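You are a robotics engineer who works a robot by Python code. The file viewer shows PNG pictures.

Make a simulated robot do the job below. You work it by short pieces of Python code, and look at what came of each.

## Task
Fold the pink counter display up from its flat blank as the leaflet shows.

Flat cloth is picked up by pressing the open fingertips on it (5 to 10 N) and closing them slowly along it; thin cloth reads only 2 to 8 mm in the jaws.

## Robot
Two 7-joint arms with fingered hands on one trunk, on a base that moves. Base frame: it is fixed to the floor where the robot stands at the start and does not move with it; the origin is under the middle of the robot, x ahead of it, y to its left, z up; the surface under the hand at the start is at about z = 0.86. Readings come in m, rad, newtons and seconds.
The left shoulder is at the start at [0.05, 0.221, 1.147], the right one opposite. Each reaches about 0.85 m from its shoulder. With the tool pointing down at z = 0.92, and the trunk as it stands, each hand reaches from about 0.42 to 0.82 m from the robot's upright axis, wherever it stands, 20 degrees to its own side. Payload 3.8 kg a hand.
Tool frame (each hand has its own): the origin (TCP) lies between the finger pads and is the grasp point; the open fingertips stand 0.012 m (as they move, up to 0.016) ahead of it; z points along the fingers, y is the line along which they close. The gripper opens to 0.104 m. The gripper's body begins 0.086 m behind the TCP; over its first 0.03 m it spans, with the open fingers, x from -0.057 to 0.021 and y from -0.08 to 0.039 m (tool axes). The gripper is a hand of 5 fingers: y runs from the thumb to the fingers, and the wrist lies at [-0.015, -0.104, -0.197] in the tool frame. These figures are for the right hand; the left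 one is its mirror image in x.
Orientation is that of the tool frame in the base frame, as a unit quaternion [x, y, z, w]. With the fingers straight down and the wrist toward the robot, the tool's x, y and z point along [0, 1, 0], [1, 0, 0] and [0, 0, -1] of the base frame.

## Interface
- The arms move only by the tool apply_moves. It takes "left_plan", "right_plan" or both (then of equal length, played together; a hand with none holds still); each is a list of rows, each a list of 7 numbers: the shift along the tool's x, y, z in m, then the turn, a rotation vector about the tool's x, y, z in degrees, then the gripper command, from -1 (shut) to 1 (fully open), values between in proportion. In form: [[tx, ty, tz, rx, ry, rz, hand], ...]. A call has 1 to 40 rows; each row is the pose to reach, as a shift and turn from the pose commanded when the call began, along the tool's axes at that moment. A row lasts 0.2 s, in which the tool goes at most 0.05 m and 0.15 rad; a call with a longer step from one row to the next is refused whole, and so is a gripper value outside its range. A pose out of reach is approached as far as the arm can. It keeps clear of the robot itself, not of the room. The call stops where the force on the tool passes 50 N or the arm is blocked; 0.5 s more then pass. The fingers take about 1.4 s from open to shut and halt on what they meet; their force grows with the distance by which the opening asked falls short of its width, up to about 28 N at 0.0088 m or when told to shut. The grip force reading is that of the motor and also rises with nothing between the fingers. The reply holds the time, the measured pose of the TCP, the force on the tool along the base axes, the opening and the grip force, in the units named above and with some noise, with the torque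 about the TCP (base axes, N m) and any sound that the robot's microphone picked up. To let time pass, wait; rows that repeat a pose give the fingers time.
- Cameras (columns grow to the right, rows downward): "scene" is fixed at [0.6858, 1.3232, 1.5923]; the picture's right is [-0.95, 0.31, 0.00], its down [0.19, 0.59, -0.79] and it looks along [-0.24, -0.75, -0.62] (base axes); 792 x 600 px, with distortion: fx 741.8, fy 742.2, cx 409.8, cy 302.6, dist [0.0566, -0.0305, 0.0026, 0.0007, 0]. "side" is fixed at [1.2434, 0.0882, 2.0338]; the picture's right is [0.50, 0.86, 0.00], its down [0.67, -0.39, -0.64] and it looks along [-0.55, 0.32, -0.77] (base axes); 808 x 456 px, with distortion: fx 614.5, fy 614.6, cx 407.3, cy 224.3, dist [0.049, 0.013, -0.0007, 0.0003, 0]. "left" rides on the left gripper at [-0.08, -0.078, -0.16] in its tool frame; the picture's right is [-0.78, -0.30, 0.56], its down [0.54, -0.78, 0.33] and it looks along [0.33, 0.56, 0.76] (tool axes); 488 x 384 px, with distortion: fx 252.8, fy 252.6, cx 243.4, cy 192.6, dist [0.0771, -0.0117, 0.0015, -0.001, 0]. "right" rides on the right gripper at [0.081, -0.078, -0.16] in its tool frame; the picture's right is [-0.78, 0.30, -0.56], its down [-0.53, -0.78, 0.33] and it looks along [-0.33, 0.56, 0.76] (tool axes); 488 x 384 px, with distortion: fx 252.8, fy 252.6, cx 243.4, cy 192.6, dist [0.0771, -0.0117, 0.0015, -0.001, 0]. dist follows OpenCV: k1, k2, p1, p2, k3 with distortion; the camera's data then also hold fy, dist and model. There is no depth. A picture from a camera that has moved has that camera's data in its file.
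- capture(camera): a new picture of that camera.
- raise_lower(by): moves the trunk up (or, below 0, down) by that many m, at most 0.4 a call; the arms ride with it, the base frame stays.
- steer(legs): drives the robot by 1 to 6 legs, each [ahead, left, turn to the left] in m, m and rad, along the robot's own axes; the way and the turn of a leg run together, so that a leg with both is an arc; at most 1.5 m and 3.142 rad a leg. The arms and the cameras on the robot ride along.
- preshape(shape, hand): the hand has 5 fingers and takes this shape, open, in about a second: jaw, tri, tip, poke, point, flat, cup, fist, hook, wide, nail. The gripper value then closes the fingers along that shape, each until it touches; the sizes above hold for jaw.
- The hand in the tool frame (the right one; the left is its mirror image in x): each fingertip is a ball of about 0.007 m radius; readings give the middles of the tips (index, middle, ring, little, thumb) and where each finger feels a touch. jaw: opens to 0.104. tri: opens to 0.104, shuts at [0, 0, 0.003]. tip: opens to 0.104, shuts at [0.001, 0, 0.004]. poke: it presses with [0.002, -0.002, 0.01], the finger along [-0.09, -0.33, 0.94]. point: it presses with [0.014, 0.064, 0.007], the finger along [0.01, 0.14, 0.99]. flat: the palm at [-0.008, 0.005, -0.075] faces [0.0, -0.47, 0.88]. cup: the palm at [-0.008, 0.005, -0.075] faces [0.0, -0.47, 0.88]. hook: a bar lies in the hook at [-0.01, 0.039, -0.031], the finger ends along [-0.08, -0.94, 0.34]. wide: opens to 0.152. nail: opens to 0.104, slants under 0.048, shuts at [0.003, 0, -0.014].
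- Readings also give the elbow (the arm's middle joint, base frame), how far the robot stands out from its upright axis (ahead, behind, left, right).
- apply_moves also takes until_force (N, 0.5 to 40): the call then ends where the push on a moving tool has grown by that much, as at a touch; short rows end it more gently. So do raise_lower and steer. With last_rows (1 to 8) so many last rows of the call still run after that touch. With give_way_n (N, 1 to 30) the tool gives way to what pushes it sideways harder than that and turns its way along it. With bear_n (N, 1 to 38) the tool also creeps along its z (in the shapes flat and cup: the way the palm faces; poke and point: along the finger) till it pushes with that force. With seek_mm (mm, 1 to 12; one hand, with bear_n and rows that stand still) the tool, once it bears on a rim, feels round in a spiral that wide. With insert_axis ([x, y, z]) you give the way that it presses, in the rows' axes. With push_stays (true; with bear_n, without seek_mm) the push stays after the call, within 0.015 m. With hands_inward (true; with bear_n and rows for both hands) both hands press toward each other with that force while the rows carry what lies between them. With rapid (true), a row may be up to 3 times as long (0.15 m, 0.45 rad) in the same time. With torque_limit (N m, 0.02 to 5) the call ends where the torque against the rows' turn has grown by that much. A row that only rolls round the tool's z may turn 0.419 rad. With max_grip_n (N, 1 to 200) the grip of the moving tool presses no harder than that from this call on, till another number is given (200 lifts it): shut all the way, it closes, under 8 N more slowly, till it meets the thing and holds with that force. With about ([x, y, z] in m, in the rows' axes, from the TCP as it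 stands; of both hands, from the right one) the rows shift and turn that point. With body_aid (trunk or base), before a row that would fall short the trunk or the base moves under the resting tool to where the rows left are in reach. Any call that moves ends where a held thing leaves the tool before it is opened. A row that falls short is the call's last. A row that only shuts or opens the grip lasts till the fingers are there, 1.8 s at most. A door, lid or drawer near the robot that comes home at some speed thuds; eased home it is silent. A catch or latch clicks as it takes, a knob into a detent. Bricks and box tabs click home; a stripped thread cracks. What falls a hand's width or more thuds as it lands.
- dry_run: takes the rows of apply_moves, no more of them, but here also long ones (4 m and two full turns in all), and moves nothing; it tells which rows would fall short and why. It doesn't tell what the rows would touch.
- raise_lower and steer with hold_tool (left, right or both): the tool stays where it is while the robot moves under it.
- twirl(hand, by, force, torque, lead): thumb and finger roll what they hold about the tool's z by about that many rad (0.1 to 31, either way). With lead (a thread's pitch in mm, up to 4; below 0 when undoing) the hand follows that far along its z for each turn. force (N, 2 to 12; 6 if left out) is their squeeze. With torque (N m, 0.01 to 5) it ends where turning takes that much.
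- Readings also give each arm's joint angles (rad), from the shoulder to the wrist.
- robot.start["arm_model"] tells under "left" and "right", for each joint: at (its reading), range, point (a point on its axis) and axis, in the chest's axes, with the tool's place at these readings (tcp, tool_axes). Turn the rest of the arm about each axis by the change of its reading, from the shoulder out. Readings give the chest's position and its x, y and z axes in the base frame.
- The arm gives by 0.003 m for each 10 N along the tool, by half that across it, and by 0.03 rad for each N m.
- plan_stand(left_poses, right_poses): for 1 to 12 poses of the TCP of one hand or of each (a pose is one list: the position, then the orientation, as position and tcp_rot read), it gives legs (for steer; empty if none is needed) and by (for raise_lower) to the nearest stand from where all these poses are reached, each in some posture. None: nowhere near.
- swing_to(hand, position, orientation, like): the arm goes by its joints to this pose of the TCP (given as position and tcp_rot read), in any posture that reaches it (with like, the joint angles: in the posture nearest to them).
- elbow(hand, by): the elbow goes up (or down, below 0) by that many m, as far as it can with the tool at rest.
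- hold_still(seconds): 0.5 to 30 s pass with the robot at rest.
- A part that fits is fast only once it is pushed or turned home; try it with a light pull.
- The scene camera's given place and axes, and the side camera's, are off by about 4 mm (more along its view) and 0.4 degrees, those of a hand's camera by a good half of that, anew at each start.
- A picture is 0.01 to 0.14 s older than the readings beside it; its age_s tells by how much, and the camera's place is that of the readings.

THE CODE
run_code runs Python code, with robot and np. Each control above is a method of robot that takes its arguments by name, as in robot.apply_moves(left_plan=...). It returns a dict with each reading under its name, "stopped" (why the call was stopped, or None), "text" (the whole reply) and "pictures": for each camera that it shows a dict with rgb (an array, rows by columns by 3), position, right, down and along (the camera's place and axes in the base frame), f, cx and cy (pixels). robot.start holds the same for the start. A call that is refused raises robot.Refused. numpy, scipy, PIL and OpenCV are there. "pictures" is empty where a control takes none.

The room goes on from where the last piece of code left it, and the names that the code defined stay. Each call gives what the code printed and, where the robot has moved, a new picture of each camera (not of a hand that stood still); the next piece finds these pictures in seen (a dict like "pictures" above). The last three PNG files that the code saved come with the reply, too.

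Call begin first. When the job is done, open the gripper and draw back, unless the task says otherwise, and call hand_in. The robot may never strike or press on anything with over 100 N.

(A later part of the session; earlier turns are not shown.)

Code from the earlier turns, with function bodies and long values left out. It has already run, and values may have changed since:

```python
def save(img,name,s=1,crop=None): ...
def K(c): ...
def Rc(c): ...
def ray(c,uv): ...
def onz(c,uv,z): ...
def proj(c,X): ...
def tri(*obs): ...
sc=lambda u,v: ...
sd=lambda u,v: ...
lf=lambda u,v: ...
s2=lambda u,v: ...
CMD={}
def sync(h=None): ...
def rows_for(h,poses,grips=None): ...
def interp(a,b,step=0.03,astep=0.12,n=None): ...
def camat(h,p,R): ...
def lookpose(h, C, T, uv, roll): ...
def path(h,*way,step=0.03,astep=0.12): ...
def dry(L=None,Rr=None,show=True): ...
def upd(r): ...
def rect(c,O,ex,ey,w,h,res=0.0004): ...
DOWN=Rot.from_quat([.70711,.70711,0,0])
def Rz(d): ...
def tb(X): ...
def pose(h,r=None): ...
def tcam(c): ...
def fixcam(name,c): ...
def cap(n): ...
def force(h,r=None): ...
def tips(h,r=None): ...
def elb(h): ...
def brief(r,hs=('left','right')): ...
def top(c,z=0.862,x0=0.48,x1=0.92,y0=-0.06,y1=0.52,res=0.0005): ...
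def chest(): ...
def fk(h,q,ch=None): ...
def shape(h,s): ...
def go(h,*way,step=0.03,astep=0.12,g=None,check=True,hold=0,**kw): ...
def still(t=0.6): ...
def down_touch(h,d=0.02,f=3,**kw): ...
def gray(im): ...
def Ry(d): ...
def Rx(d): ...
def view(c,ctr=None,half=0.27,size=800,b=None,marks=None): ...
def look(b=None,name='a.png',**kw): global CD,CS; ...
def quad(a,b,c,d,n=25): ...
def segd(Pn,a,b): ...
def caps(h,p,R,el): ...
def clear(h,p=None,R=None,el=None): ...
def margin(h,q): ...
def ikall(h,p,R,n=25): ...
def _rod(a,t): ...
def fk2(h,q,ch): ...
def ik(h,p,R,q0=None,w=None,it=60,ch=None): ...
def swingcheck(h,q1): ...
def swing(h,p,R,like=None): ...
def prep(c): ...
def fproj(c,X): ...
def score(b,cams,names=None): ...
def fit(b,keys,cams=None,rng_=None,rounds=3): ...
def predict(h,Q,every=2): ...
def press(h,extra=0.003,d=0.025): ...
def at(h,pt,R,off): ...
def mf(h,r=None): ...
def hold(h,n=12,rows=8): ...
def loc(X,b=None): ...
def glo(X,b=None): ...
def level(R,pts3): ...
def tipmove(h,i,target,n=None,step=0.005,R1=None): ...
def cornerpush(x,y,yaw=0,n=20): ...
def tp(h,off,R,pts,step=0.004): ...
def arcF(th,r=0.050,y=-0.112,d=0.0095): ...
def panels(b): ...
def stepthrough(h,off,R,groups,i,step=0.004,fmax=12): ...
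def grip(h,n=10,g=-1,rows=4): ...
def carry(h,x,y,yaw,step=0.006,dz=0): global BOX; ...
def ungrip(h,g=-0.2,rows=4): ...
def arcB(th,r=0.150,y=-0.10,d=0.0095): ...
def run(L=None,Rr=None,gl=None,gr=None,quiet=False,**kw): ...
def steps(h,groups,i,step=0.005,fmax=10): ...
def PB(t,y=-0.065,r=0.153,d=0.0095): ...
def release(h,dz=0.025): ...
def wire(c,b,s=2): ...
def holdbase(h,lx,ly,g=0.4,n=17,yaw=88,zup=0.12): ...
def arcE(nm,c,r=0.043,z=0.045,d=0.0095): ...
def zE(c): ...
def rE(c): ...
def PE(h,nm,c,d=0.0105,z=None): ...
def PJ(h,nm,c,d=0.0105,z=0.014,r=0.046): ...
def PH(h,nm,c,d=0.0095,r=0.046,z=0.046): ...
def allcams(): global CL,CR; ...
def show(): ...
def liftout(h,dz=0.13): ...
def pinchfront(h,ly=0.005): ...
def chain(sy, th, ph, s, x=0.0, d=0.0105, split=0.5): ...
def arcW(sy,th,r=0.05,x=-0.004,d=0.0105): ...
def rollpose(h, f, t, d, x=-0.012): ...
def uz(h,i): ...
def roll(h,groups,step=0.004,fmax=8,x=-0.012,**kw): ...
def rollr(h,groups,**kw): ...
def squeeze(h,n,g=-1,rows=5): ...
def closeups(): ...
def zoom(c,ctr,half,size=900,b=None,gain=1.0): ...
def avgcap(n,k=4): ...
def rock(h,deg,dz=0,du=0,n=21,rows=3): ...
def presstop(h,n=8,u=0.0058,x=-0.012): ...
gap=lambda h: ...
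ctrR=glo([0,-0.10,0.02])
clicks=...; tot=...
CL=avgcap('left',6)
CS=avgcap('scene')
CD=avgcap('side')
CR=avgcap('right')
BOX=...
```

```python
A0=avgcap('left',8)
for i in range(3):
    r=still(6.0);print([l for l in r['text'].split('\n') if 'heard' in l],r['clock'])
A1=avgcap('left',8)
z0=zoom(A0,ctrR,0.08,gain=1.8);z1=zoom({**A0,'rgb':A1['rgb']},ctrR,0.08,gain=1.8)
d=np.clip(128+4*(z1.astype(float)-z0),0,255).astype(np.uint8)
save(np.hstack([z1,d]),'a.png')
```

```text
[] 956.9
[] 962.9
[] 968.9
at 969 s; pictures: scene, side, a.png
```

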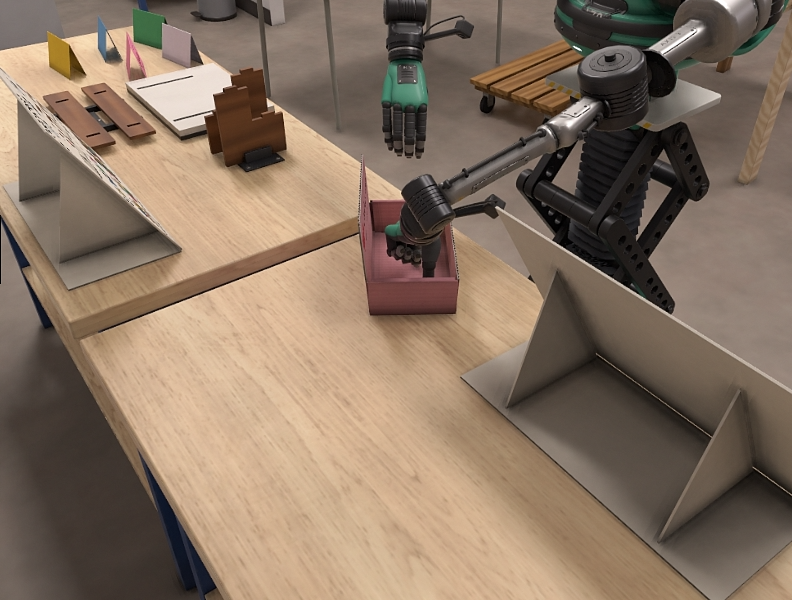

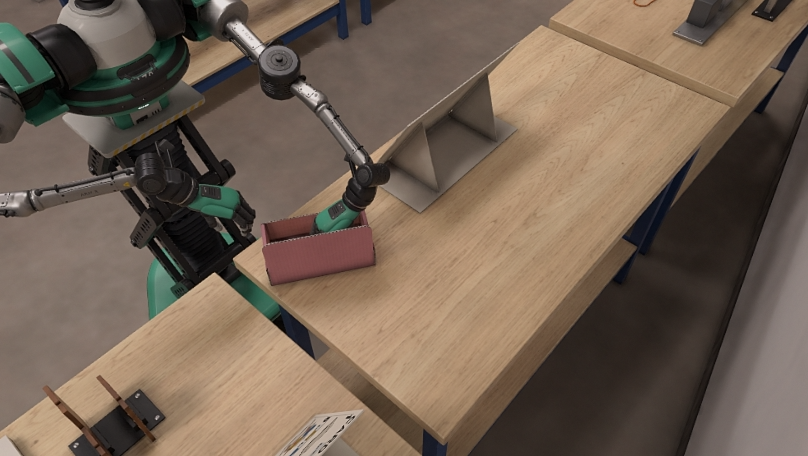

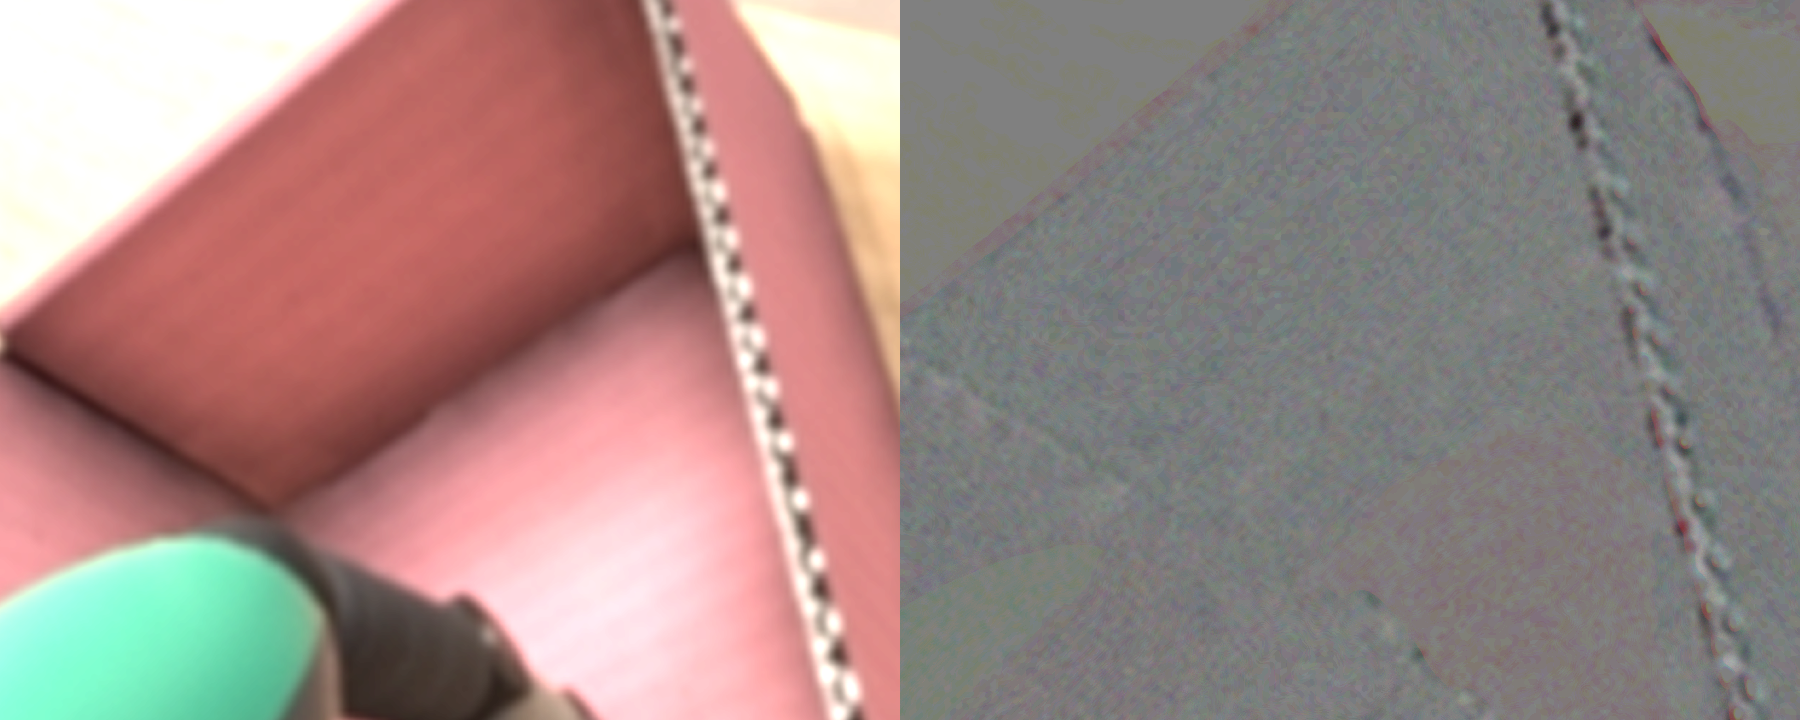

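```python
RB=Rz(BOX['yaw']+10)*DOWN;offB=np.array([-0.011,0.033,0.004])
yb=-0.075
way=[(CMD['right'][0]+[0,0,0.04],CMD['right'][1]),at('right',glo([0.10,yb,0.205]),RB,offB)]
Q=path('right',*way,at('right',glo([0.10,yb,0.147]),RB,offB),at('right',glo([0.072,yb,0.147]),RB,offB));print(predict('right',Q),dry(Rr=Q))
for p,R in path('right',*way): print(loc(p).round(3),end=' ')
```

```text
(array([ 1.45,  0.33, -1.49,  1.58,  0.77, -1.66,  1.64]), np.float64(0.0001), array([ 0.21, -0.14,  1.21]), (np.float64(0.23), 'leaflet', 'cam')) True
[-0.01  -0.175  0.161] [-0.01  -0.175  0.181] [-0.004 -0.166  0.183] [ 0.002 -0.157  0.185] [ 0.009 -0.149  0.188] [ 0.015 -0.14   0.19 ] [ 0.021 -0.131  0.192] [ 0.028 -0.122  0.195] [ 0.034 -0.114  0.197] [ 0.04  -0.105  0.2  ] [ 0.047 -0.096  0.202] [ 0.053 -0.087  0.204] [ 0.059 -0.079  0.207] [ 0.066 -0.07   0.209]
at 969 s; pictures: scene, side
```

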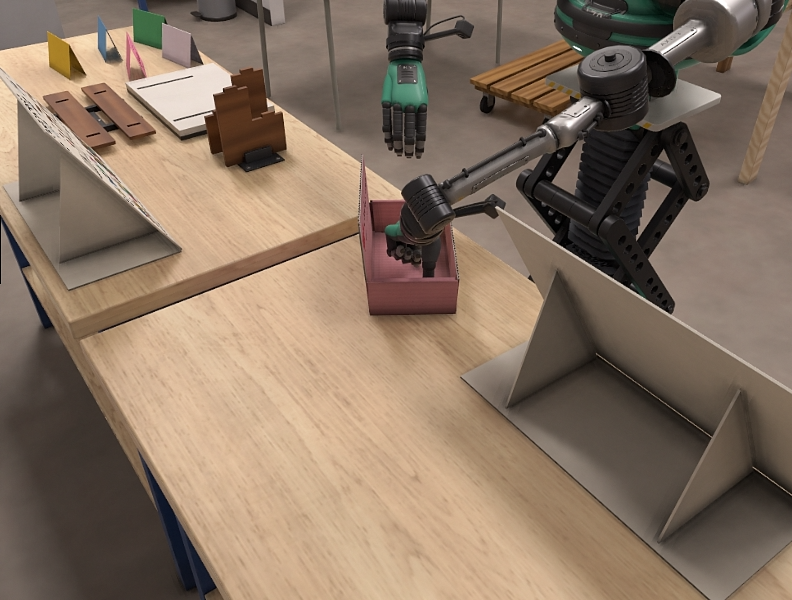

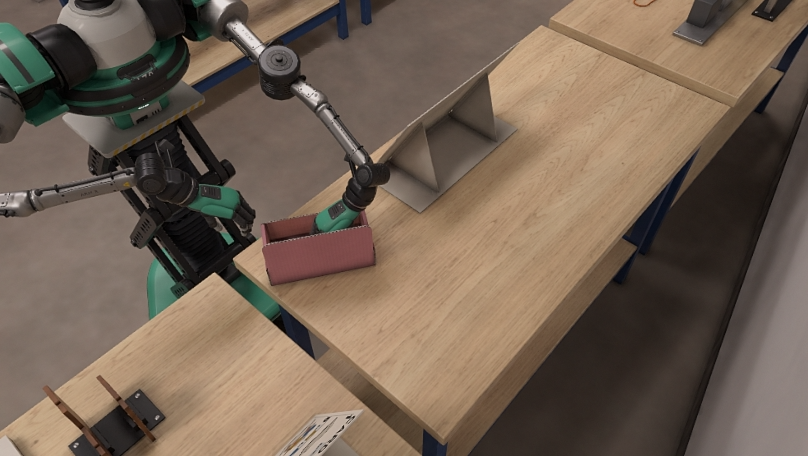

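```python
way=[(CMD['right'][0]+[0,0,0.065],CMD['right'][1]),at('right',glo([0.103,yb,0.21]),RB,offB)]
r=go('right',*way,g=0.0,hold=2,quiet=True)
if r['stopped']: go('right',way[-1],g=0.0,hold=2,quiet=True)
go('right',at('right',glo([0.103,yb,0.150]),RB,offB),step=0.01,hold=2,quiet=True)
print([loc(t).round(3) for t in tips('right')],mf('right'))
for x in (0.088,0.083,0.080,0.0775,0.075):
    ok=stepthrough('right',offB,RB,[[glo([x,yb,0.150])]],0,step=0.002,fmax=2.5)
    look();BOX=fit(BOX,['B'],rng_={'B':4})
    if not ok or BOX['B']>90.7: break
look(BOX)
```

```text
[array([ 0.1  , -0.058,  0.151]), array([ 0.104, -0.075,  0.15 ]), array([ 0.106, -0.091,  0.154]), array([ 0.111, -0.104,  0.167]), array([ 0.036, -0.076,  0.152])] [ 0.2  0.3 -0.1]
[ 0.0869 -0.0574  0.1493] [-0.  -0.8  0.3] [-0.5  0.5 16.4] [[0.009, 0.028, 0.004], None, None, None, None] None []
{'B': 87.1}
[ 0.081  -0.059   0.1497] [ 1.3 -0.8 -0. ] [-1.   0.2 16.3] [[0.007, 0.027, 0.004], None, None, None, None] None []
{'B': 88.9}
[ 0.0778 -0.0578  0.1487] [ 0.8 -1.  -0.2] [-0.9  0.3 15.9] [[0.006, 0.027, 0.004], None, None, None, None] None []
{'B': 90.6}
[ 0.0757 -0.0574  0.1485] [ 1.  -1.2  0.4] [-0.8  0.4 16.2] [[0.007, 0.028, 0.004], None, None, None, None] None []
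{'B': 90.8}
at 982 s; pictures: scene, right, side, a.png
```

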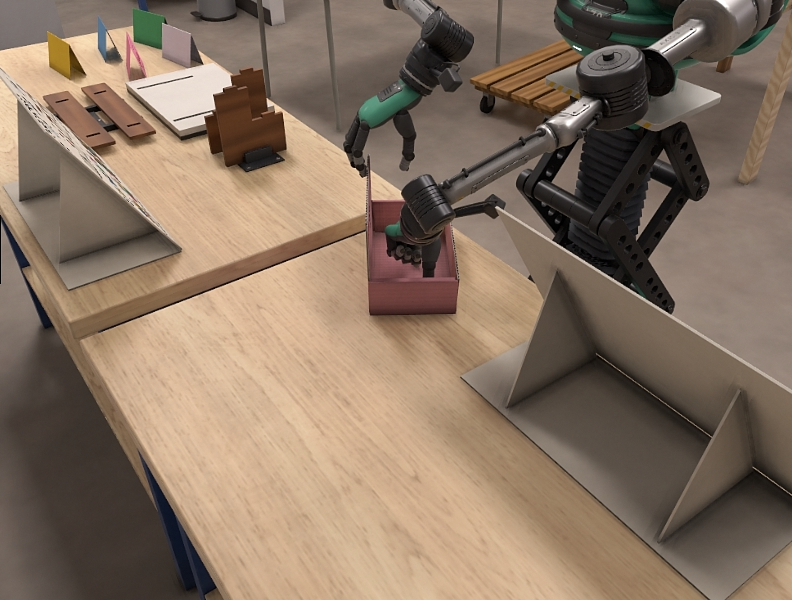

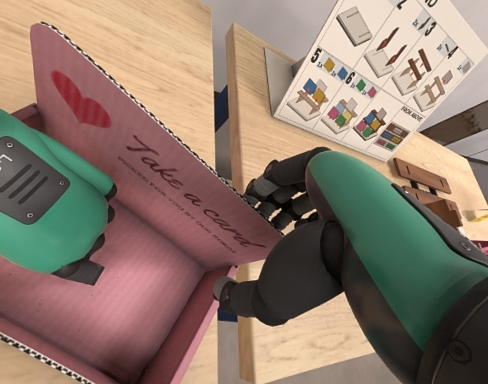

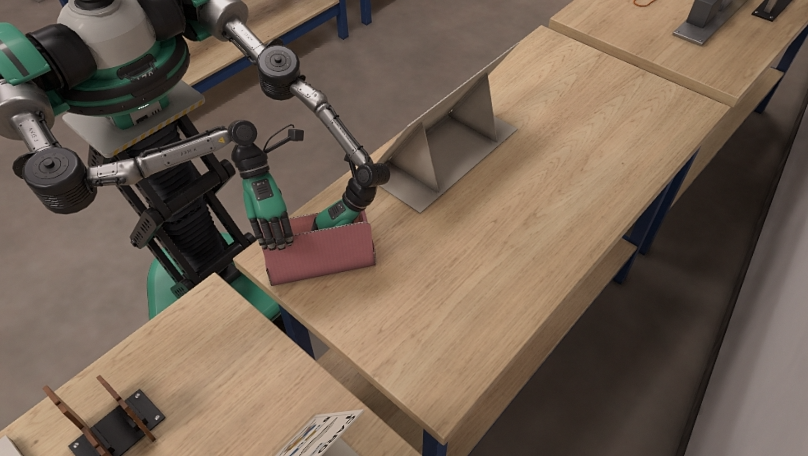

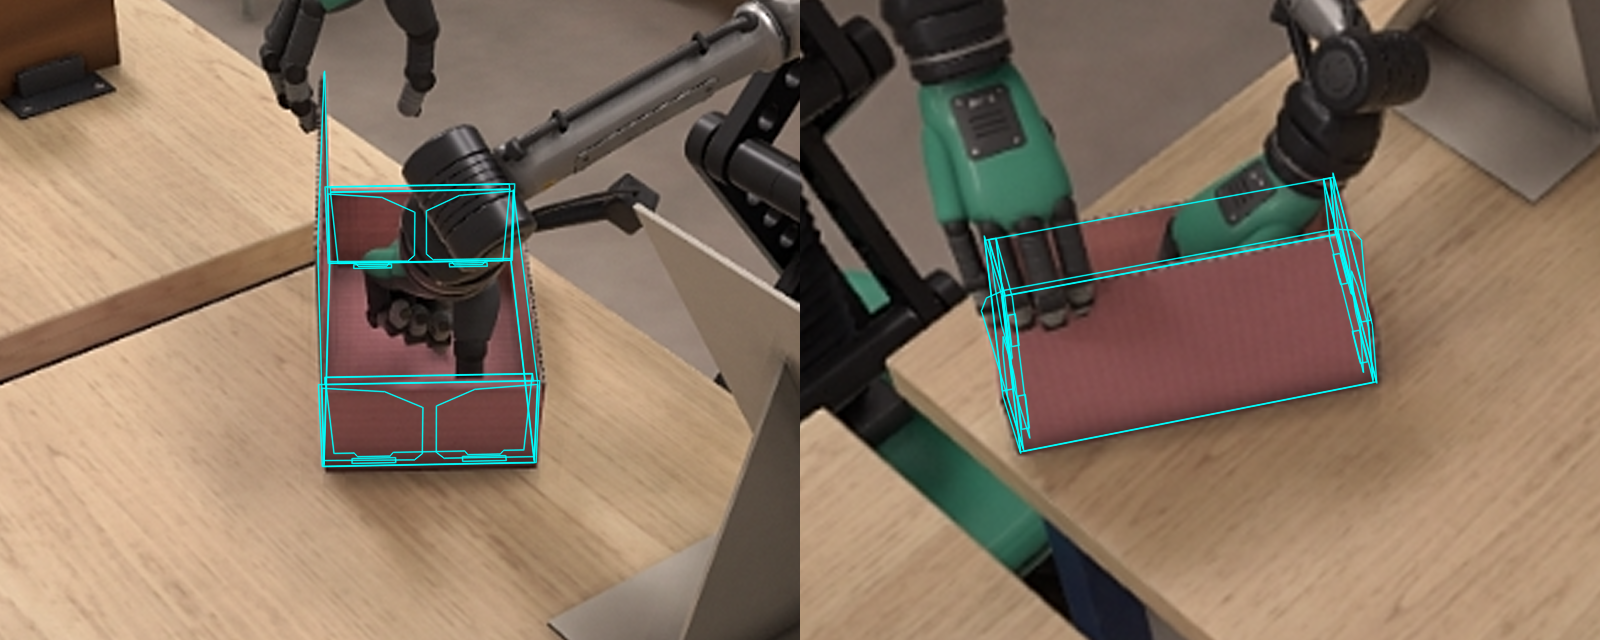

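```python
go('right',at('right',glo([0.100,yb,0.150]),RB,offB),step=0.005,hold=2,quiet=True)
go('right',at('right',glo([0.100,yb,0.215]),RB,offB),step=0.015,quiet=True)
go('right',([0.36,-0.02,1.08],Rz(35)*DOWN),([0.31,-0.07,1.06],Rz(50)*DOWN),g=1.0,hold=2,quiet=True)
liftout('left',0.15)
go('left',([0.36,0.34,1.09],Rz(-80)*DOWN),([0.28,0.42,1.08],Rz(-55)*DOWN),g=1.0,hold=2,quiet=True)
r=still(3.0);print([l for l in r['text'].split('\n') if 'heard' in l])
CL=avgcap('left');CS=avgcap('scene');CD=avgcap('side');CR=avgcap('right')
BOX=fit(BOX,['x','y','yaw','F','B','L','R'],cams=[CS,CD,CL,CR],rng_={'F':4,'B':5,'yaw':1,'x':0.002,'y':0.002,'L':5,'R':5})
c0=glo([0,0,0.05])
save(np.hstack([zoom(CS,c0,0.2),zoom(CD,c0,0.2)]),'a.png');save(np.hstack([zoom(CL,c0,0.19),zoom(CR,c0,0.19)]),'b.png')
```

```text
[]
{'x': 0.459, 'y': 0.2097, 'yaw': -33.9, 'F': 88.6, 'B': 90.5, 'L': 84.9, 'R': 90.3}
at 1000 s; pictures: scene, right, left, side, a.png, b.png
```

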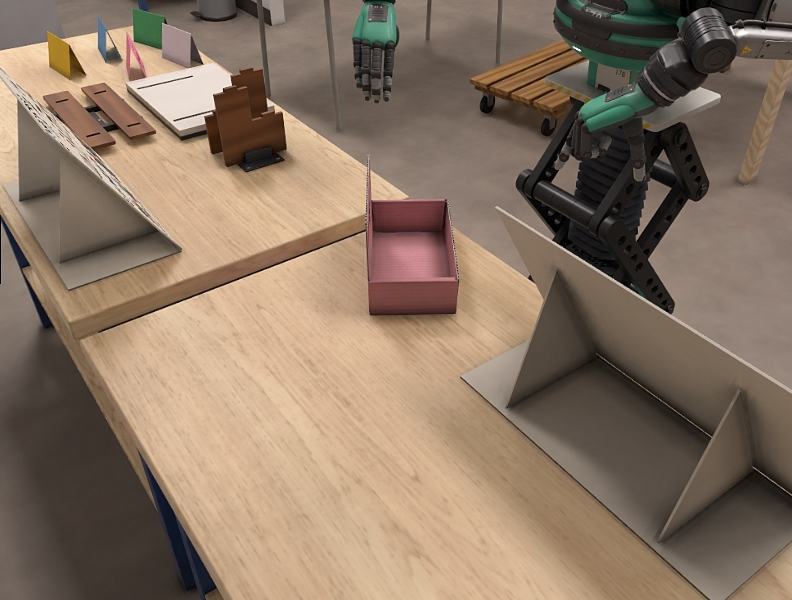

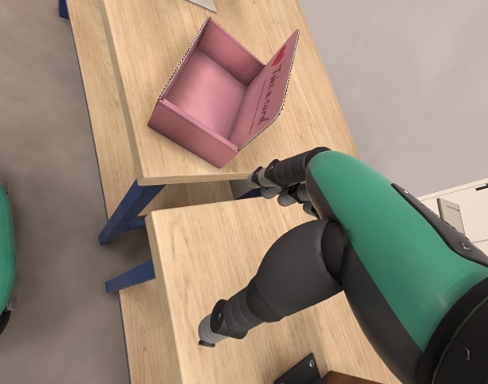

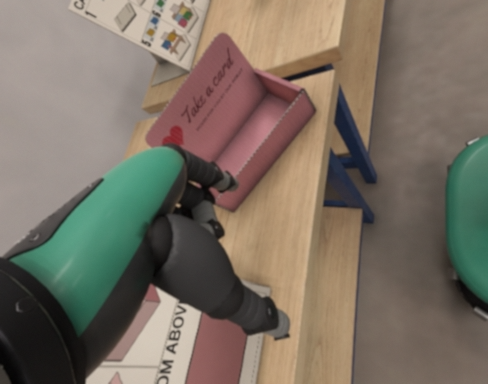

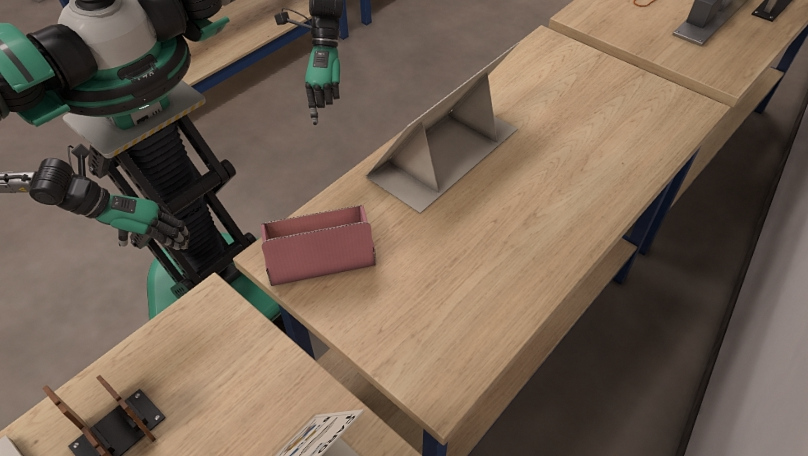

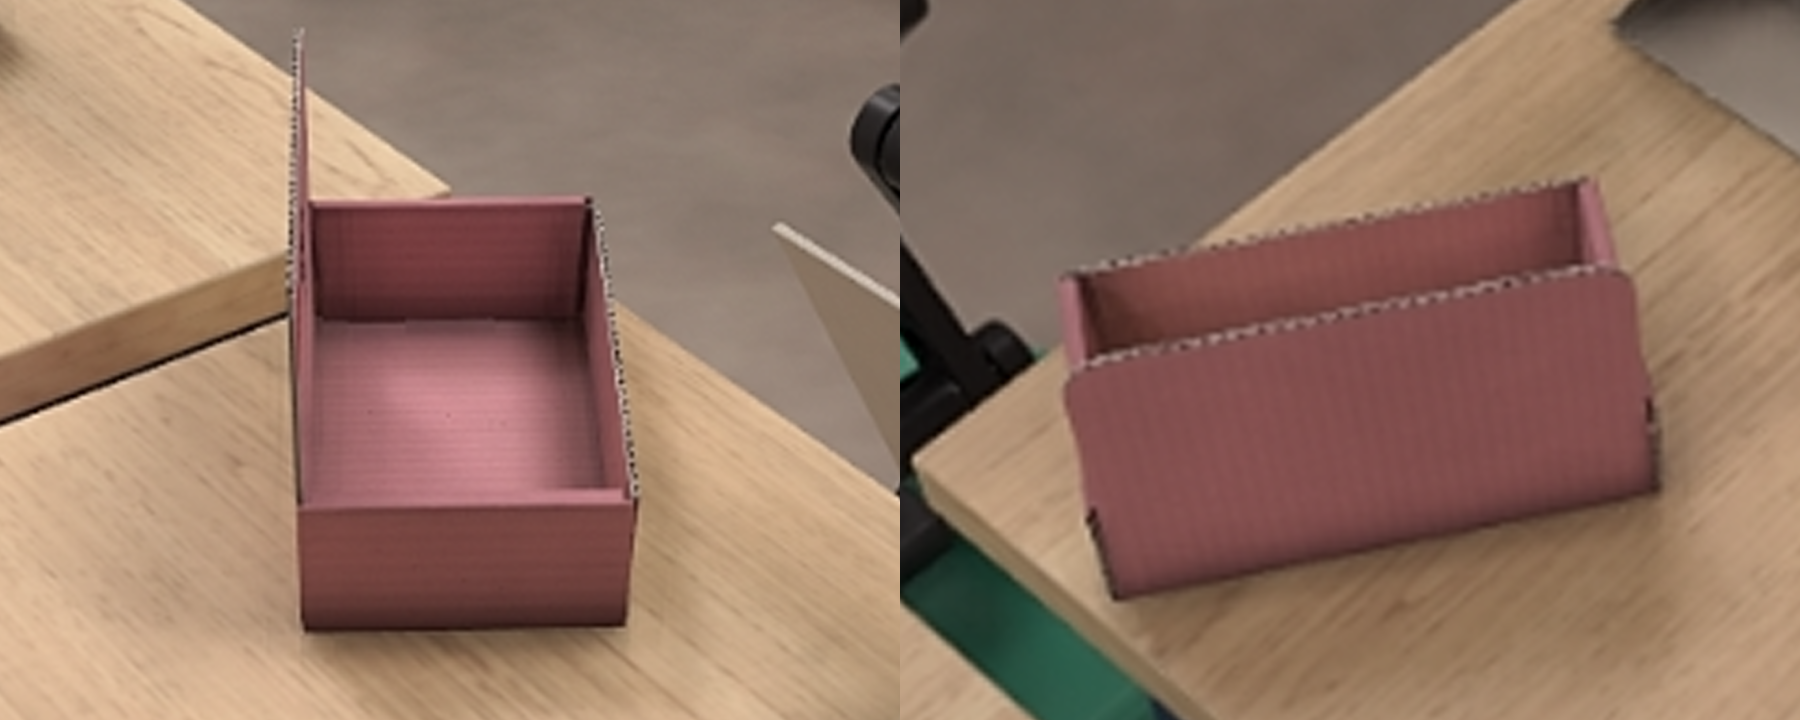

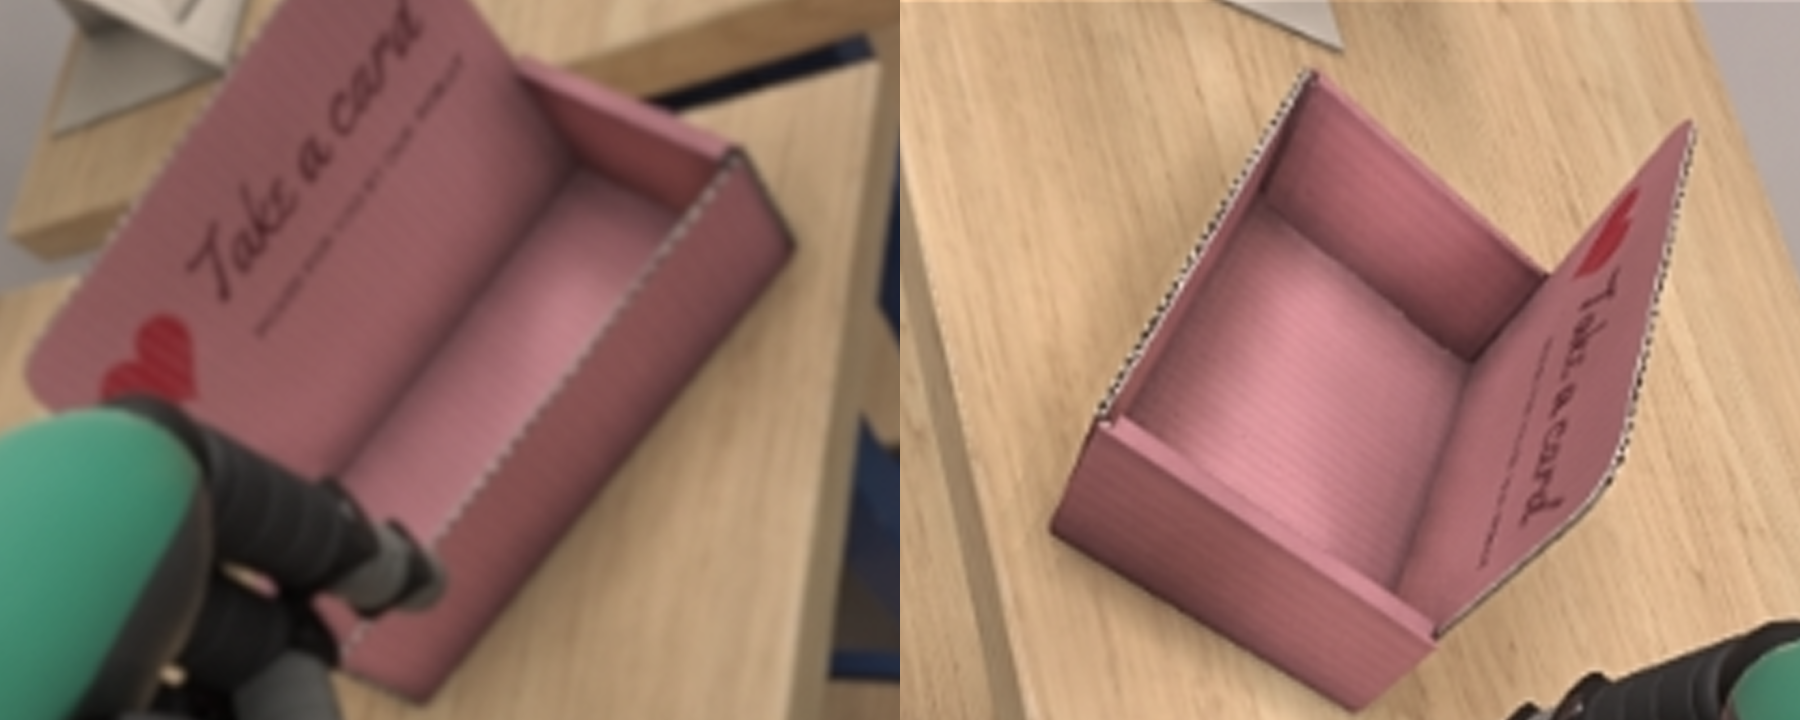

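```python
S0=robot.start['pictures']
from PIL import Image
a=np.vstack([np.hstack([np.asarray(S0['side']['rgb']),np.asarray(CD['rgb'])])]).astype(np.uint8);Image.fromarray(a).save('a.png')
b=np.hstack([np.asarray(S0['scene']['rgb']),np.asarray(CS['rgb'])]).astype(np.uint8);Image.fromarray(b).save('b.png')
d=np.abs(np.asarray(S0['scene']['rgb'],float)-np.asarray(CS['rgb'],float)).max(2);d2=np.abs(np.asarray(S0['side']['rgb'],float)-np.asarray(CD['rgb'],float)).max(2)
D=np.zeros((600,1600));D[:,:792]=d;D[:456,792:]=d2;Image.fromarray(np.clip(D*3,0,255).astype(np.uint8)).save('c.png')
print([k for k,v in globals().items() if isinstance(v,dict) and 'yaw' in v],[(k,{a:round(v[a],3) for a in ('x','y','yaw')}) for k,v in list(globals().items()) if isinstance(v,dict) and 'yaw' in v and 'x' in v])
```

```text
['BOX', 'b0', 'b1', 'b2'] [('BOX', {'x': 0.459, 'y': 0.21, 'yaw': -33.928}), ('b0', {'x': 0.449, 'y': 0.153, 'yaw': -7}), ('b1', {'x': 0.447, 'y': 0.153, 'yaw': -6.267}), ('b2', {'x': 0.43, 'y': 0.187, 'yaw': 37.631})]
at 1000 s; pictures: a.png, b.png, c.png
```

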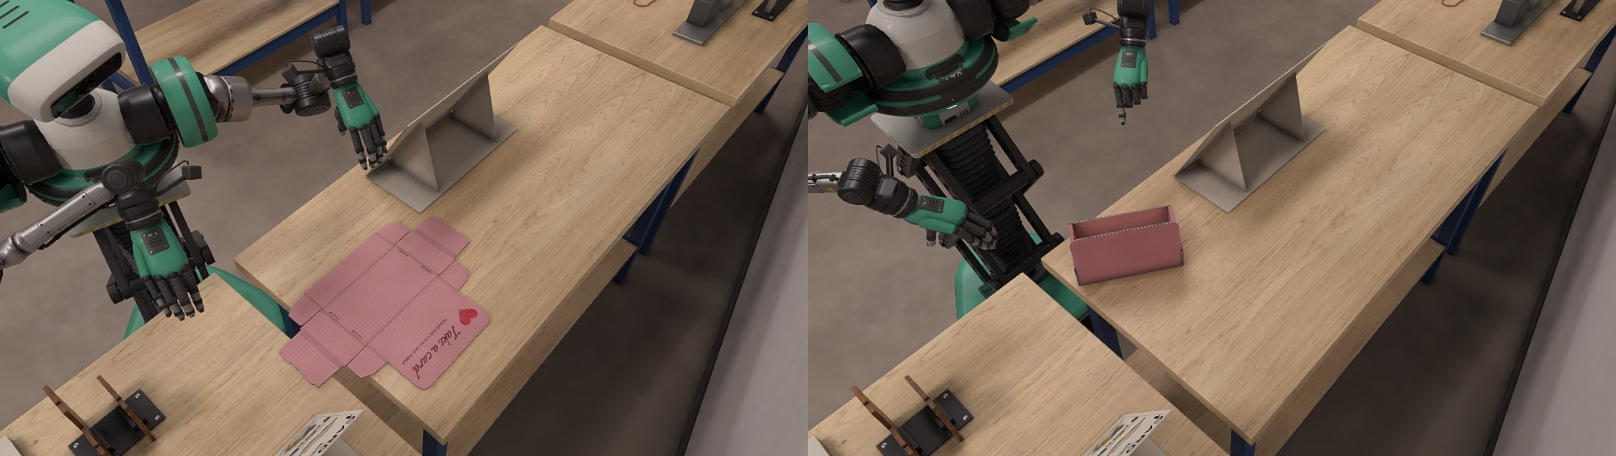

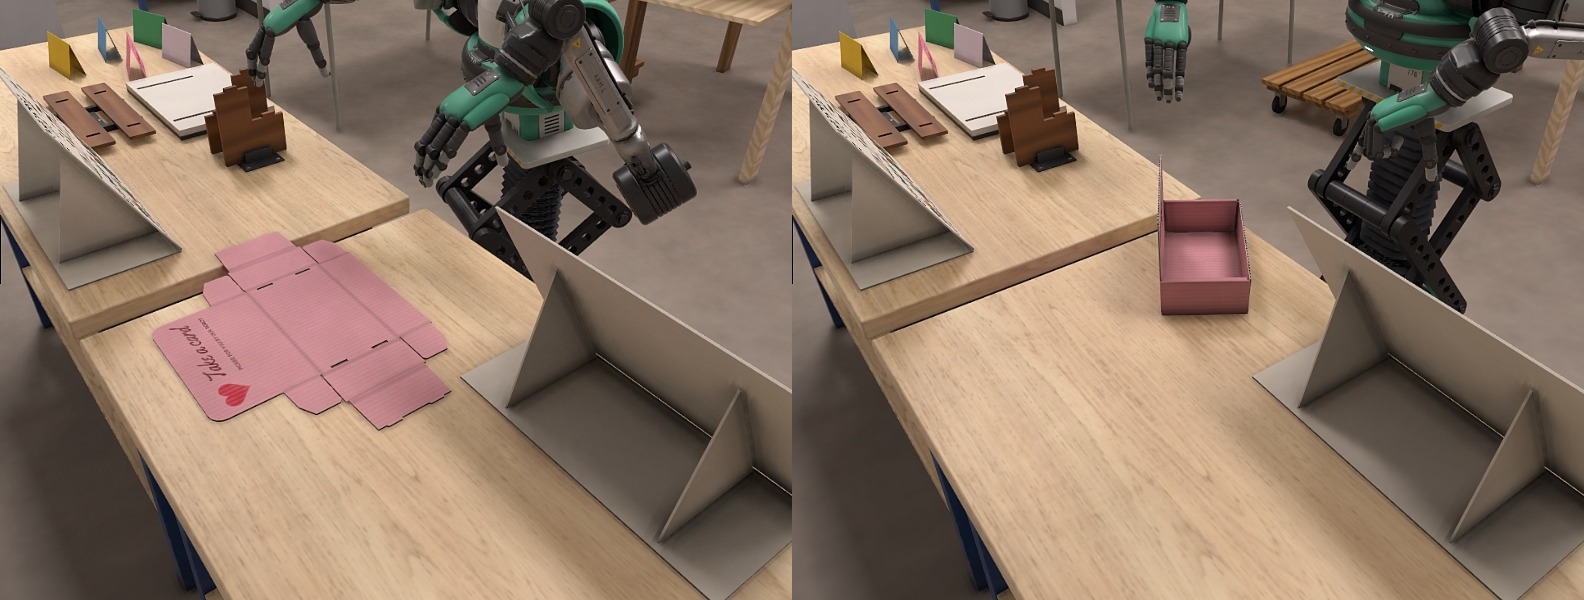

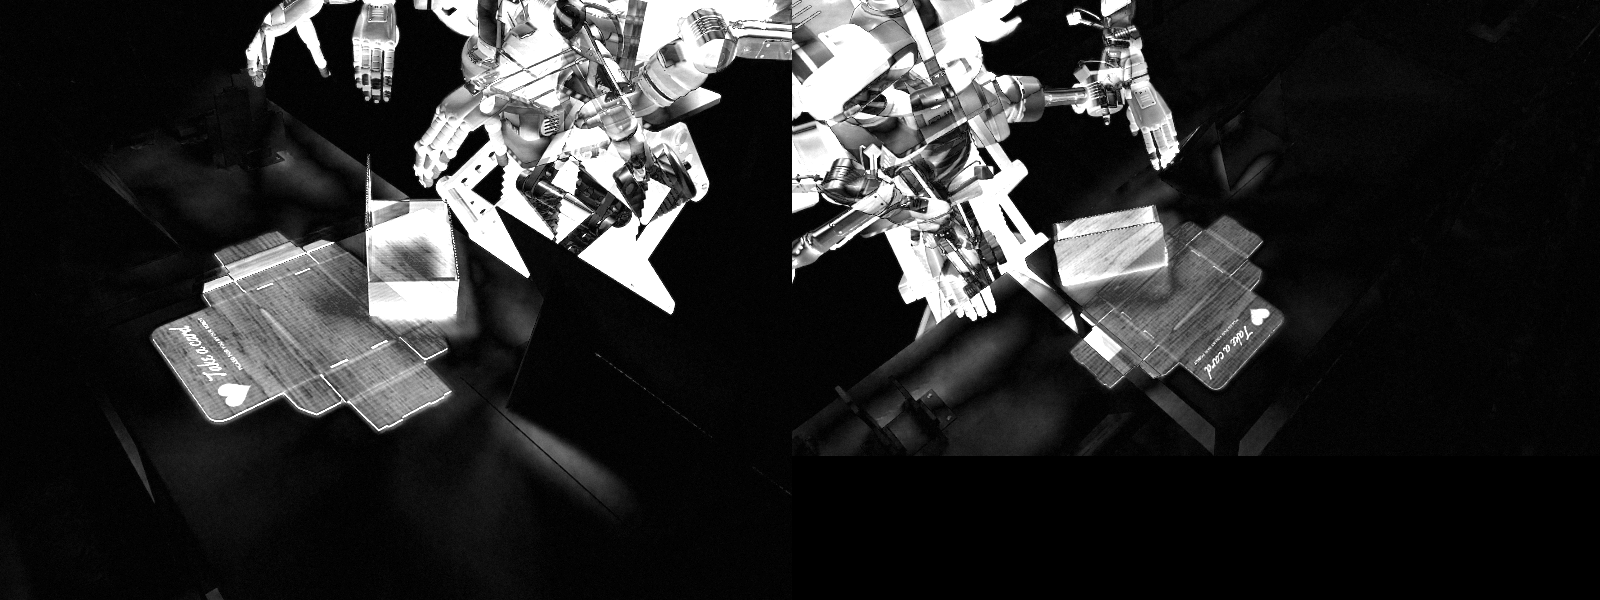

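```python
BOX.update(x=0.4589,y=0.2118,yaw=-34.7,L=90,R=90)
go('left',([0.22,0.50,1.05],Rz(-50)*DOWN),quiet=True)
go('right',([0.37,0.12,1.06],Rz(0)*DOWN),g=-0.15,quiet=True)
r=pinchfront('right')
carry('right',0.53,0.215,-12,step=0.005)
carry('right',0.625,0.215,2,step=0.005)
r=ungrip('right',rows=5)
go('right',(CMD['right'][0]+[0,0,0.075],CMD['right'][1]),step=0.015,hold=1,quiet=True)
allcams();BOX=fit({**BOX,'yaw':0},['yaw','x','y','yaw','F','B'],cams=[CS,CD,CL,CR],rng_={'F':4,'B':4,'yaw':4});show()
```

```text
t=1013.4 stop=None
 right p=[0.4051 0.255  0.9029] F=[0.5 0.3 0.3] w=0.0001 elbow=[ 0.21 -0.01  1.15]
  | left_mean force: [-0.17, -0.11, 0.09]
  | right_mean force: [0.1, 0.02, 0.0]
  | right_touch: [[0.0072, -0.0009, 0.0054], [-0.0108, -0.002, 0.0037], [-0.0269, -0.0029, 0.0018], -, [0.0, -0.0039, 0.003]]
10.3
t=1016.7 stop=None
 right p=[0.4636 0.2342 0.9036] F=[ 0.2 -1.2  0.6] w=0.0001 elbow=[ 0.22 -0.06  1.17]
  | left_mean force: [0.04, -0.25, -0.18]
  | right_mean force: [0.3, 0.02, 0.53]
  | right_touch: [[0.007, 0.0013, 0.0044], [-0.0099, -0.0018, 0.004], [-0.0263, -0.005, 0.0006], -, [0.0, -0.0032, 0.0029]]
t=1021.1 stop=None
 right p=[0.5559 0.2177 0.9011] F=[-0.2  1.1  0.5] w=0.0001 elbow=[ 0.21 -0.02  1.17]
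  | left_mean force: [0.14, -0.09, 0.13]
  | right_mean force: [-0.24, 0.18, 0.29]
  | right_touch: [[0.0061, 0.0009, 0.005], [-0.0097, -0.0017, 0.0052], [-0.0258, -0.0054, 0.0002], -, [-0.0007, -0.0046, 0.0029]]
{'yaw': -3.2, 'x': 0.6207, 'y': 0.2083, 'F': 87.4, 'B': 89.7}
at 1028 s; pictures: scene, right, left, side, a.png, b.png
```

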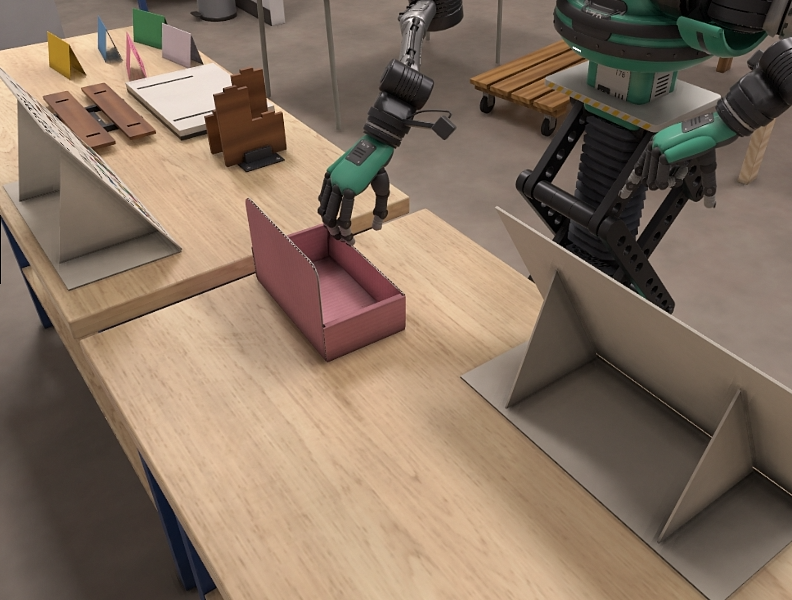

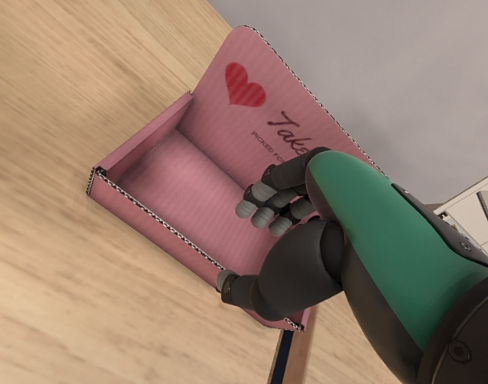

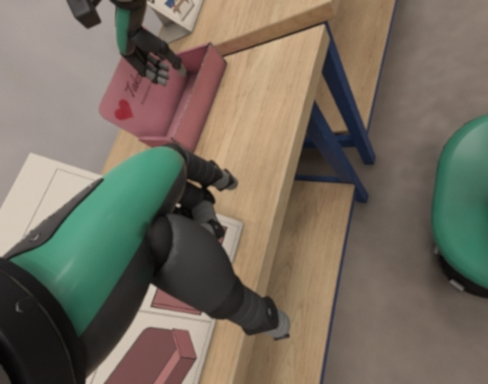

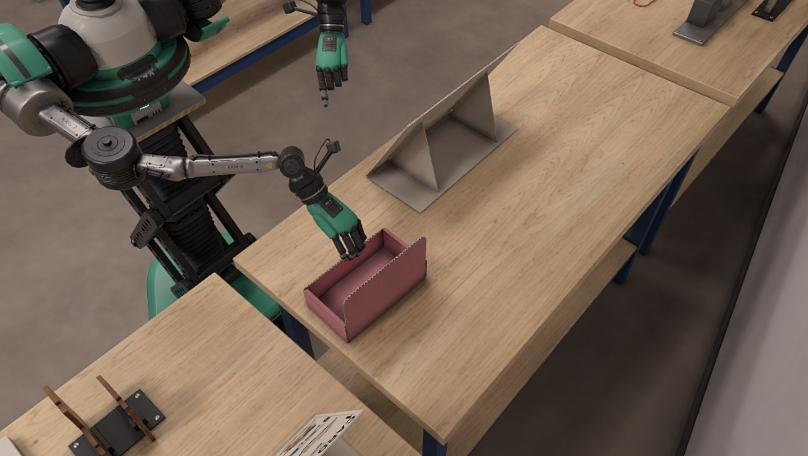

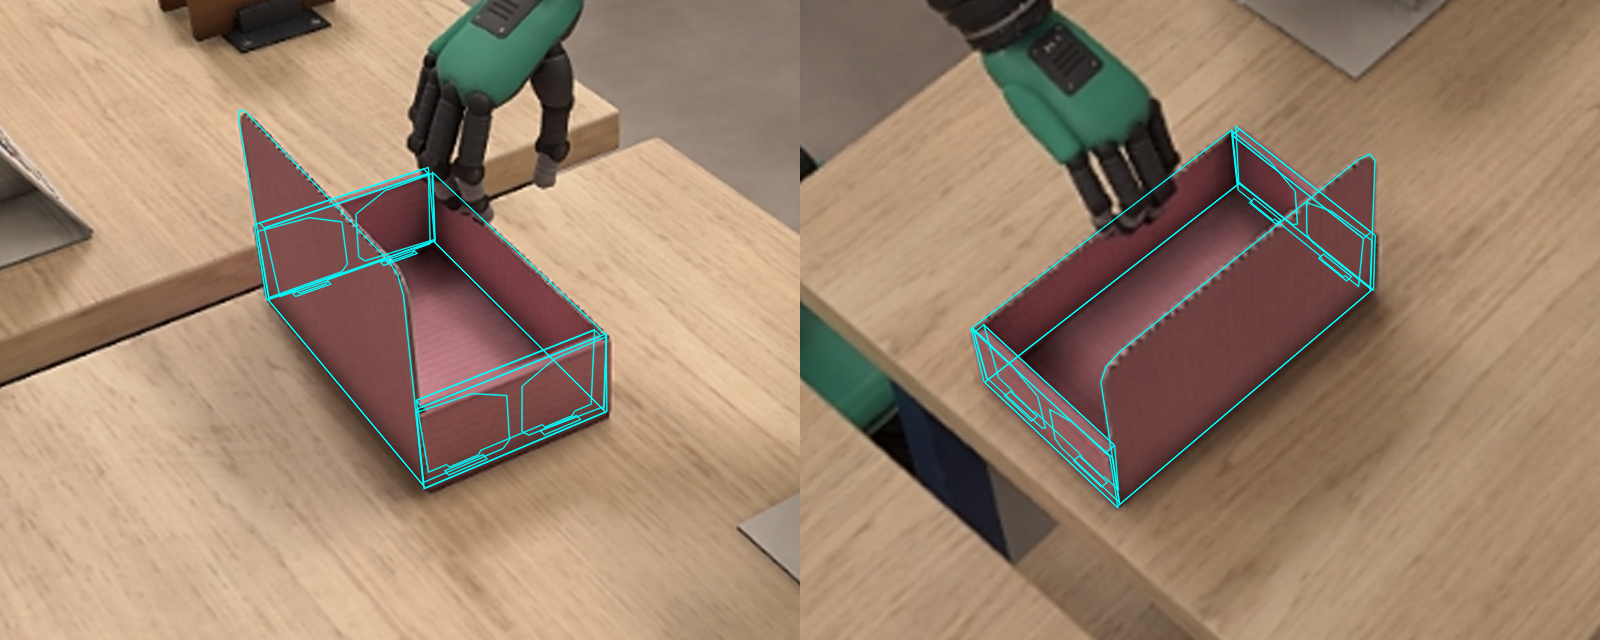

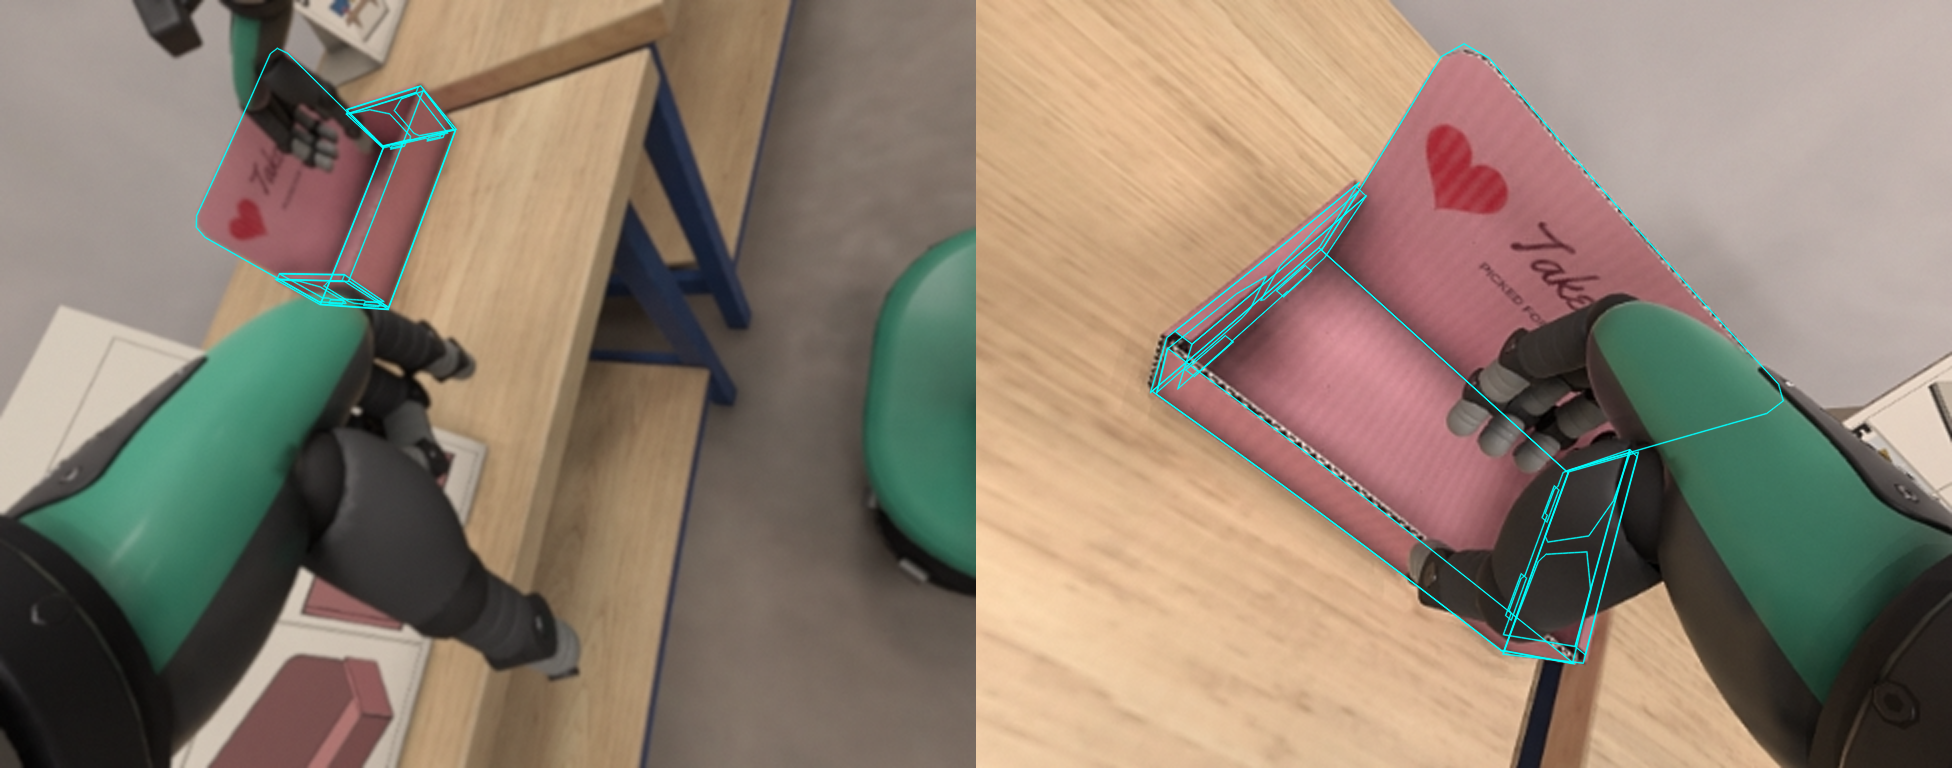

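```python
go('right',(CMD['right'][0]+[-0.05,0,0.06],CMD['right'][1]),([0.38,0.06,1.07],Rz(25)*DOWN),g=1.0,hold=3,quiet=True)
shape('left','jaw')
r=still(8.0);print([l for l in r['text'].split('\n') if 'heard' in l],r['left_grip_width'],r['right_grip_width'],mf('left'),mf('right'))
CL=avgcap('left');CS=avgcap('scene',6);CD=avgcap('side',6);CR=avgcap('right',6)
BOX=fit(BOX,['x','y','yaw','F','B'],cams=[CS,CD,CR],rng_={'F':4,'B':4,'yaw':1,'x':0.002,'y':0.002})
c0=glo([0,0,0.05])
save(np.hstack([zoom(CS,c0,0.18,gain=1.2),zoom(CD,c0,0.18,gain=1.3)]),'a.png');save(np.hstack([zoom(CR,c0,0.19),zoom(CR,c0,0.19,b={**BOX,'F':90,'B':90})]),'b.png')
```

```text
[] 0.0973 0.094 [ 0.  -0.1  0. ] [-0.2  0.   0. ]
{'x': 0.6211, 'y': 0.2073, 'yaw': -3.1, 'F': 89.0, 'B': 89.7}
at 1044 s; pictures: scene, right, side, a.png, b.png
```

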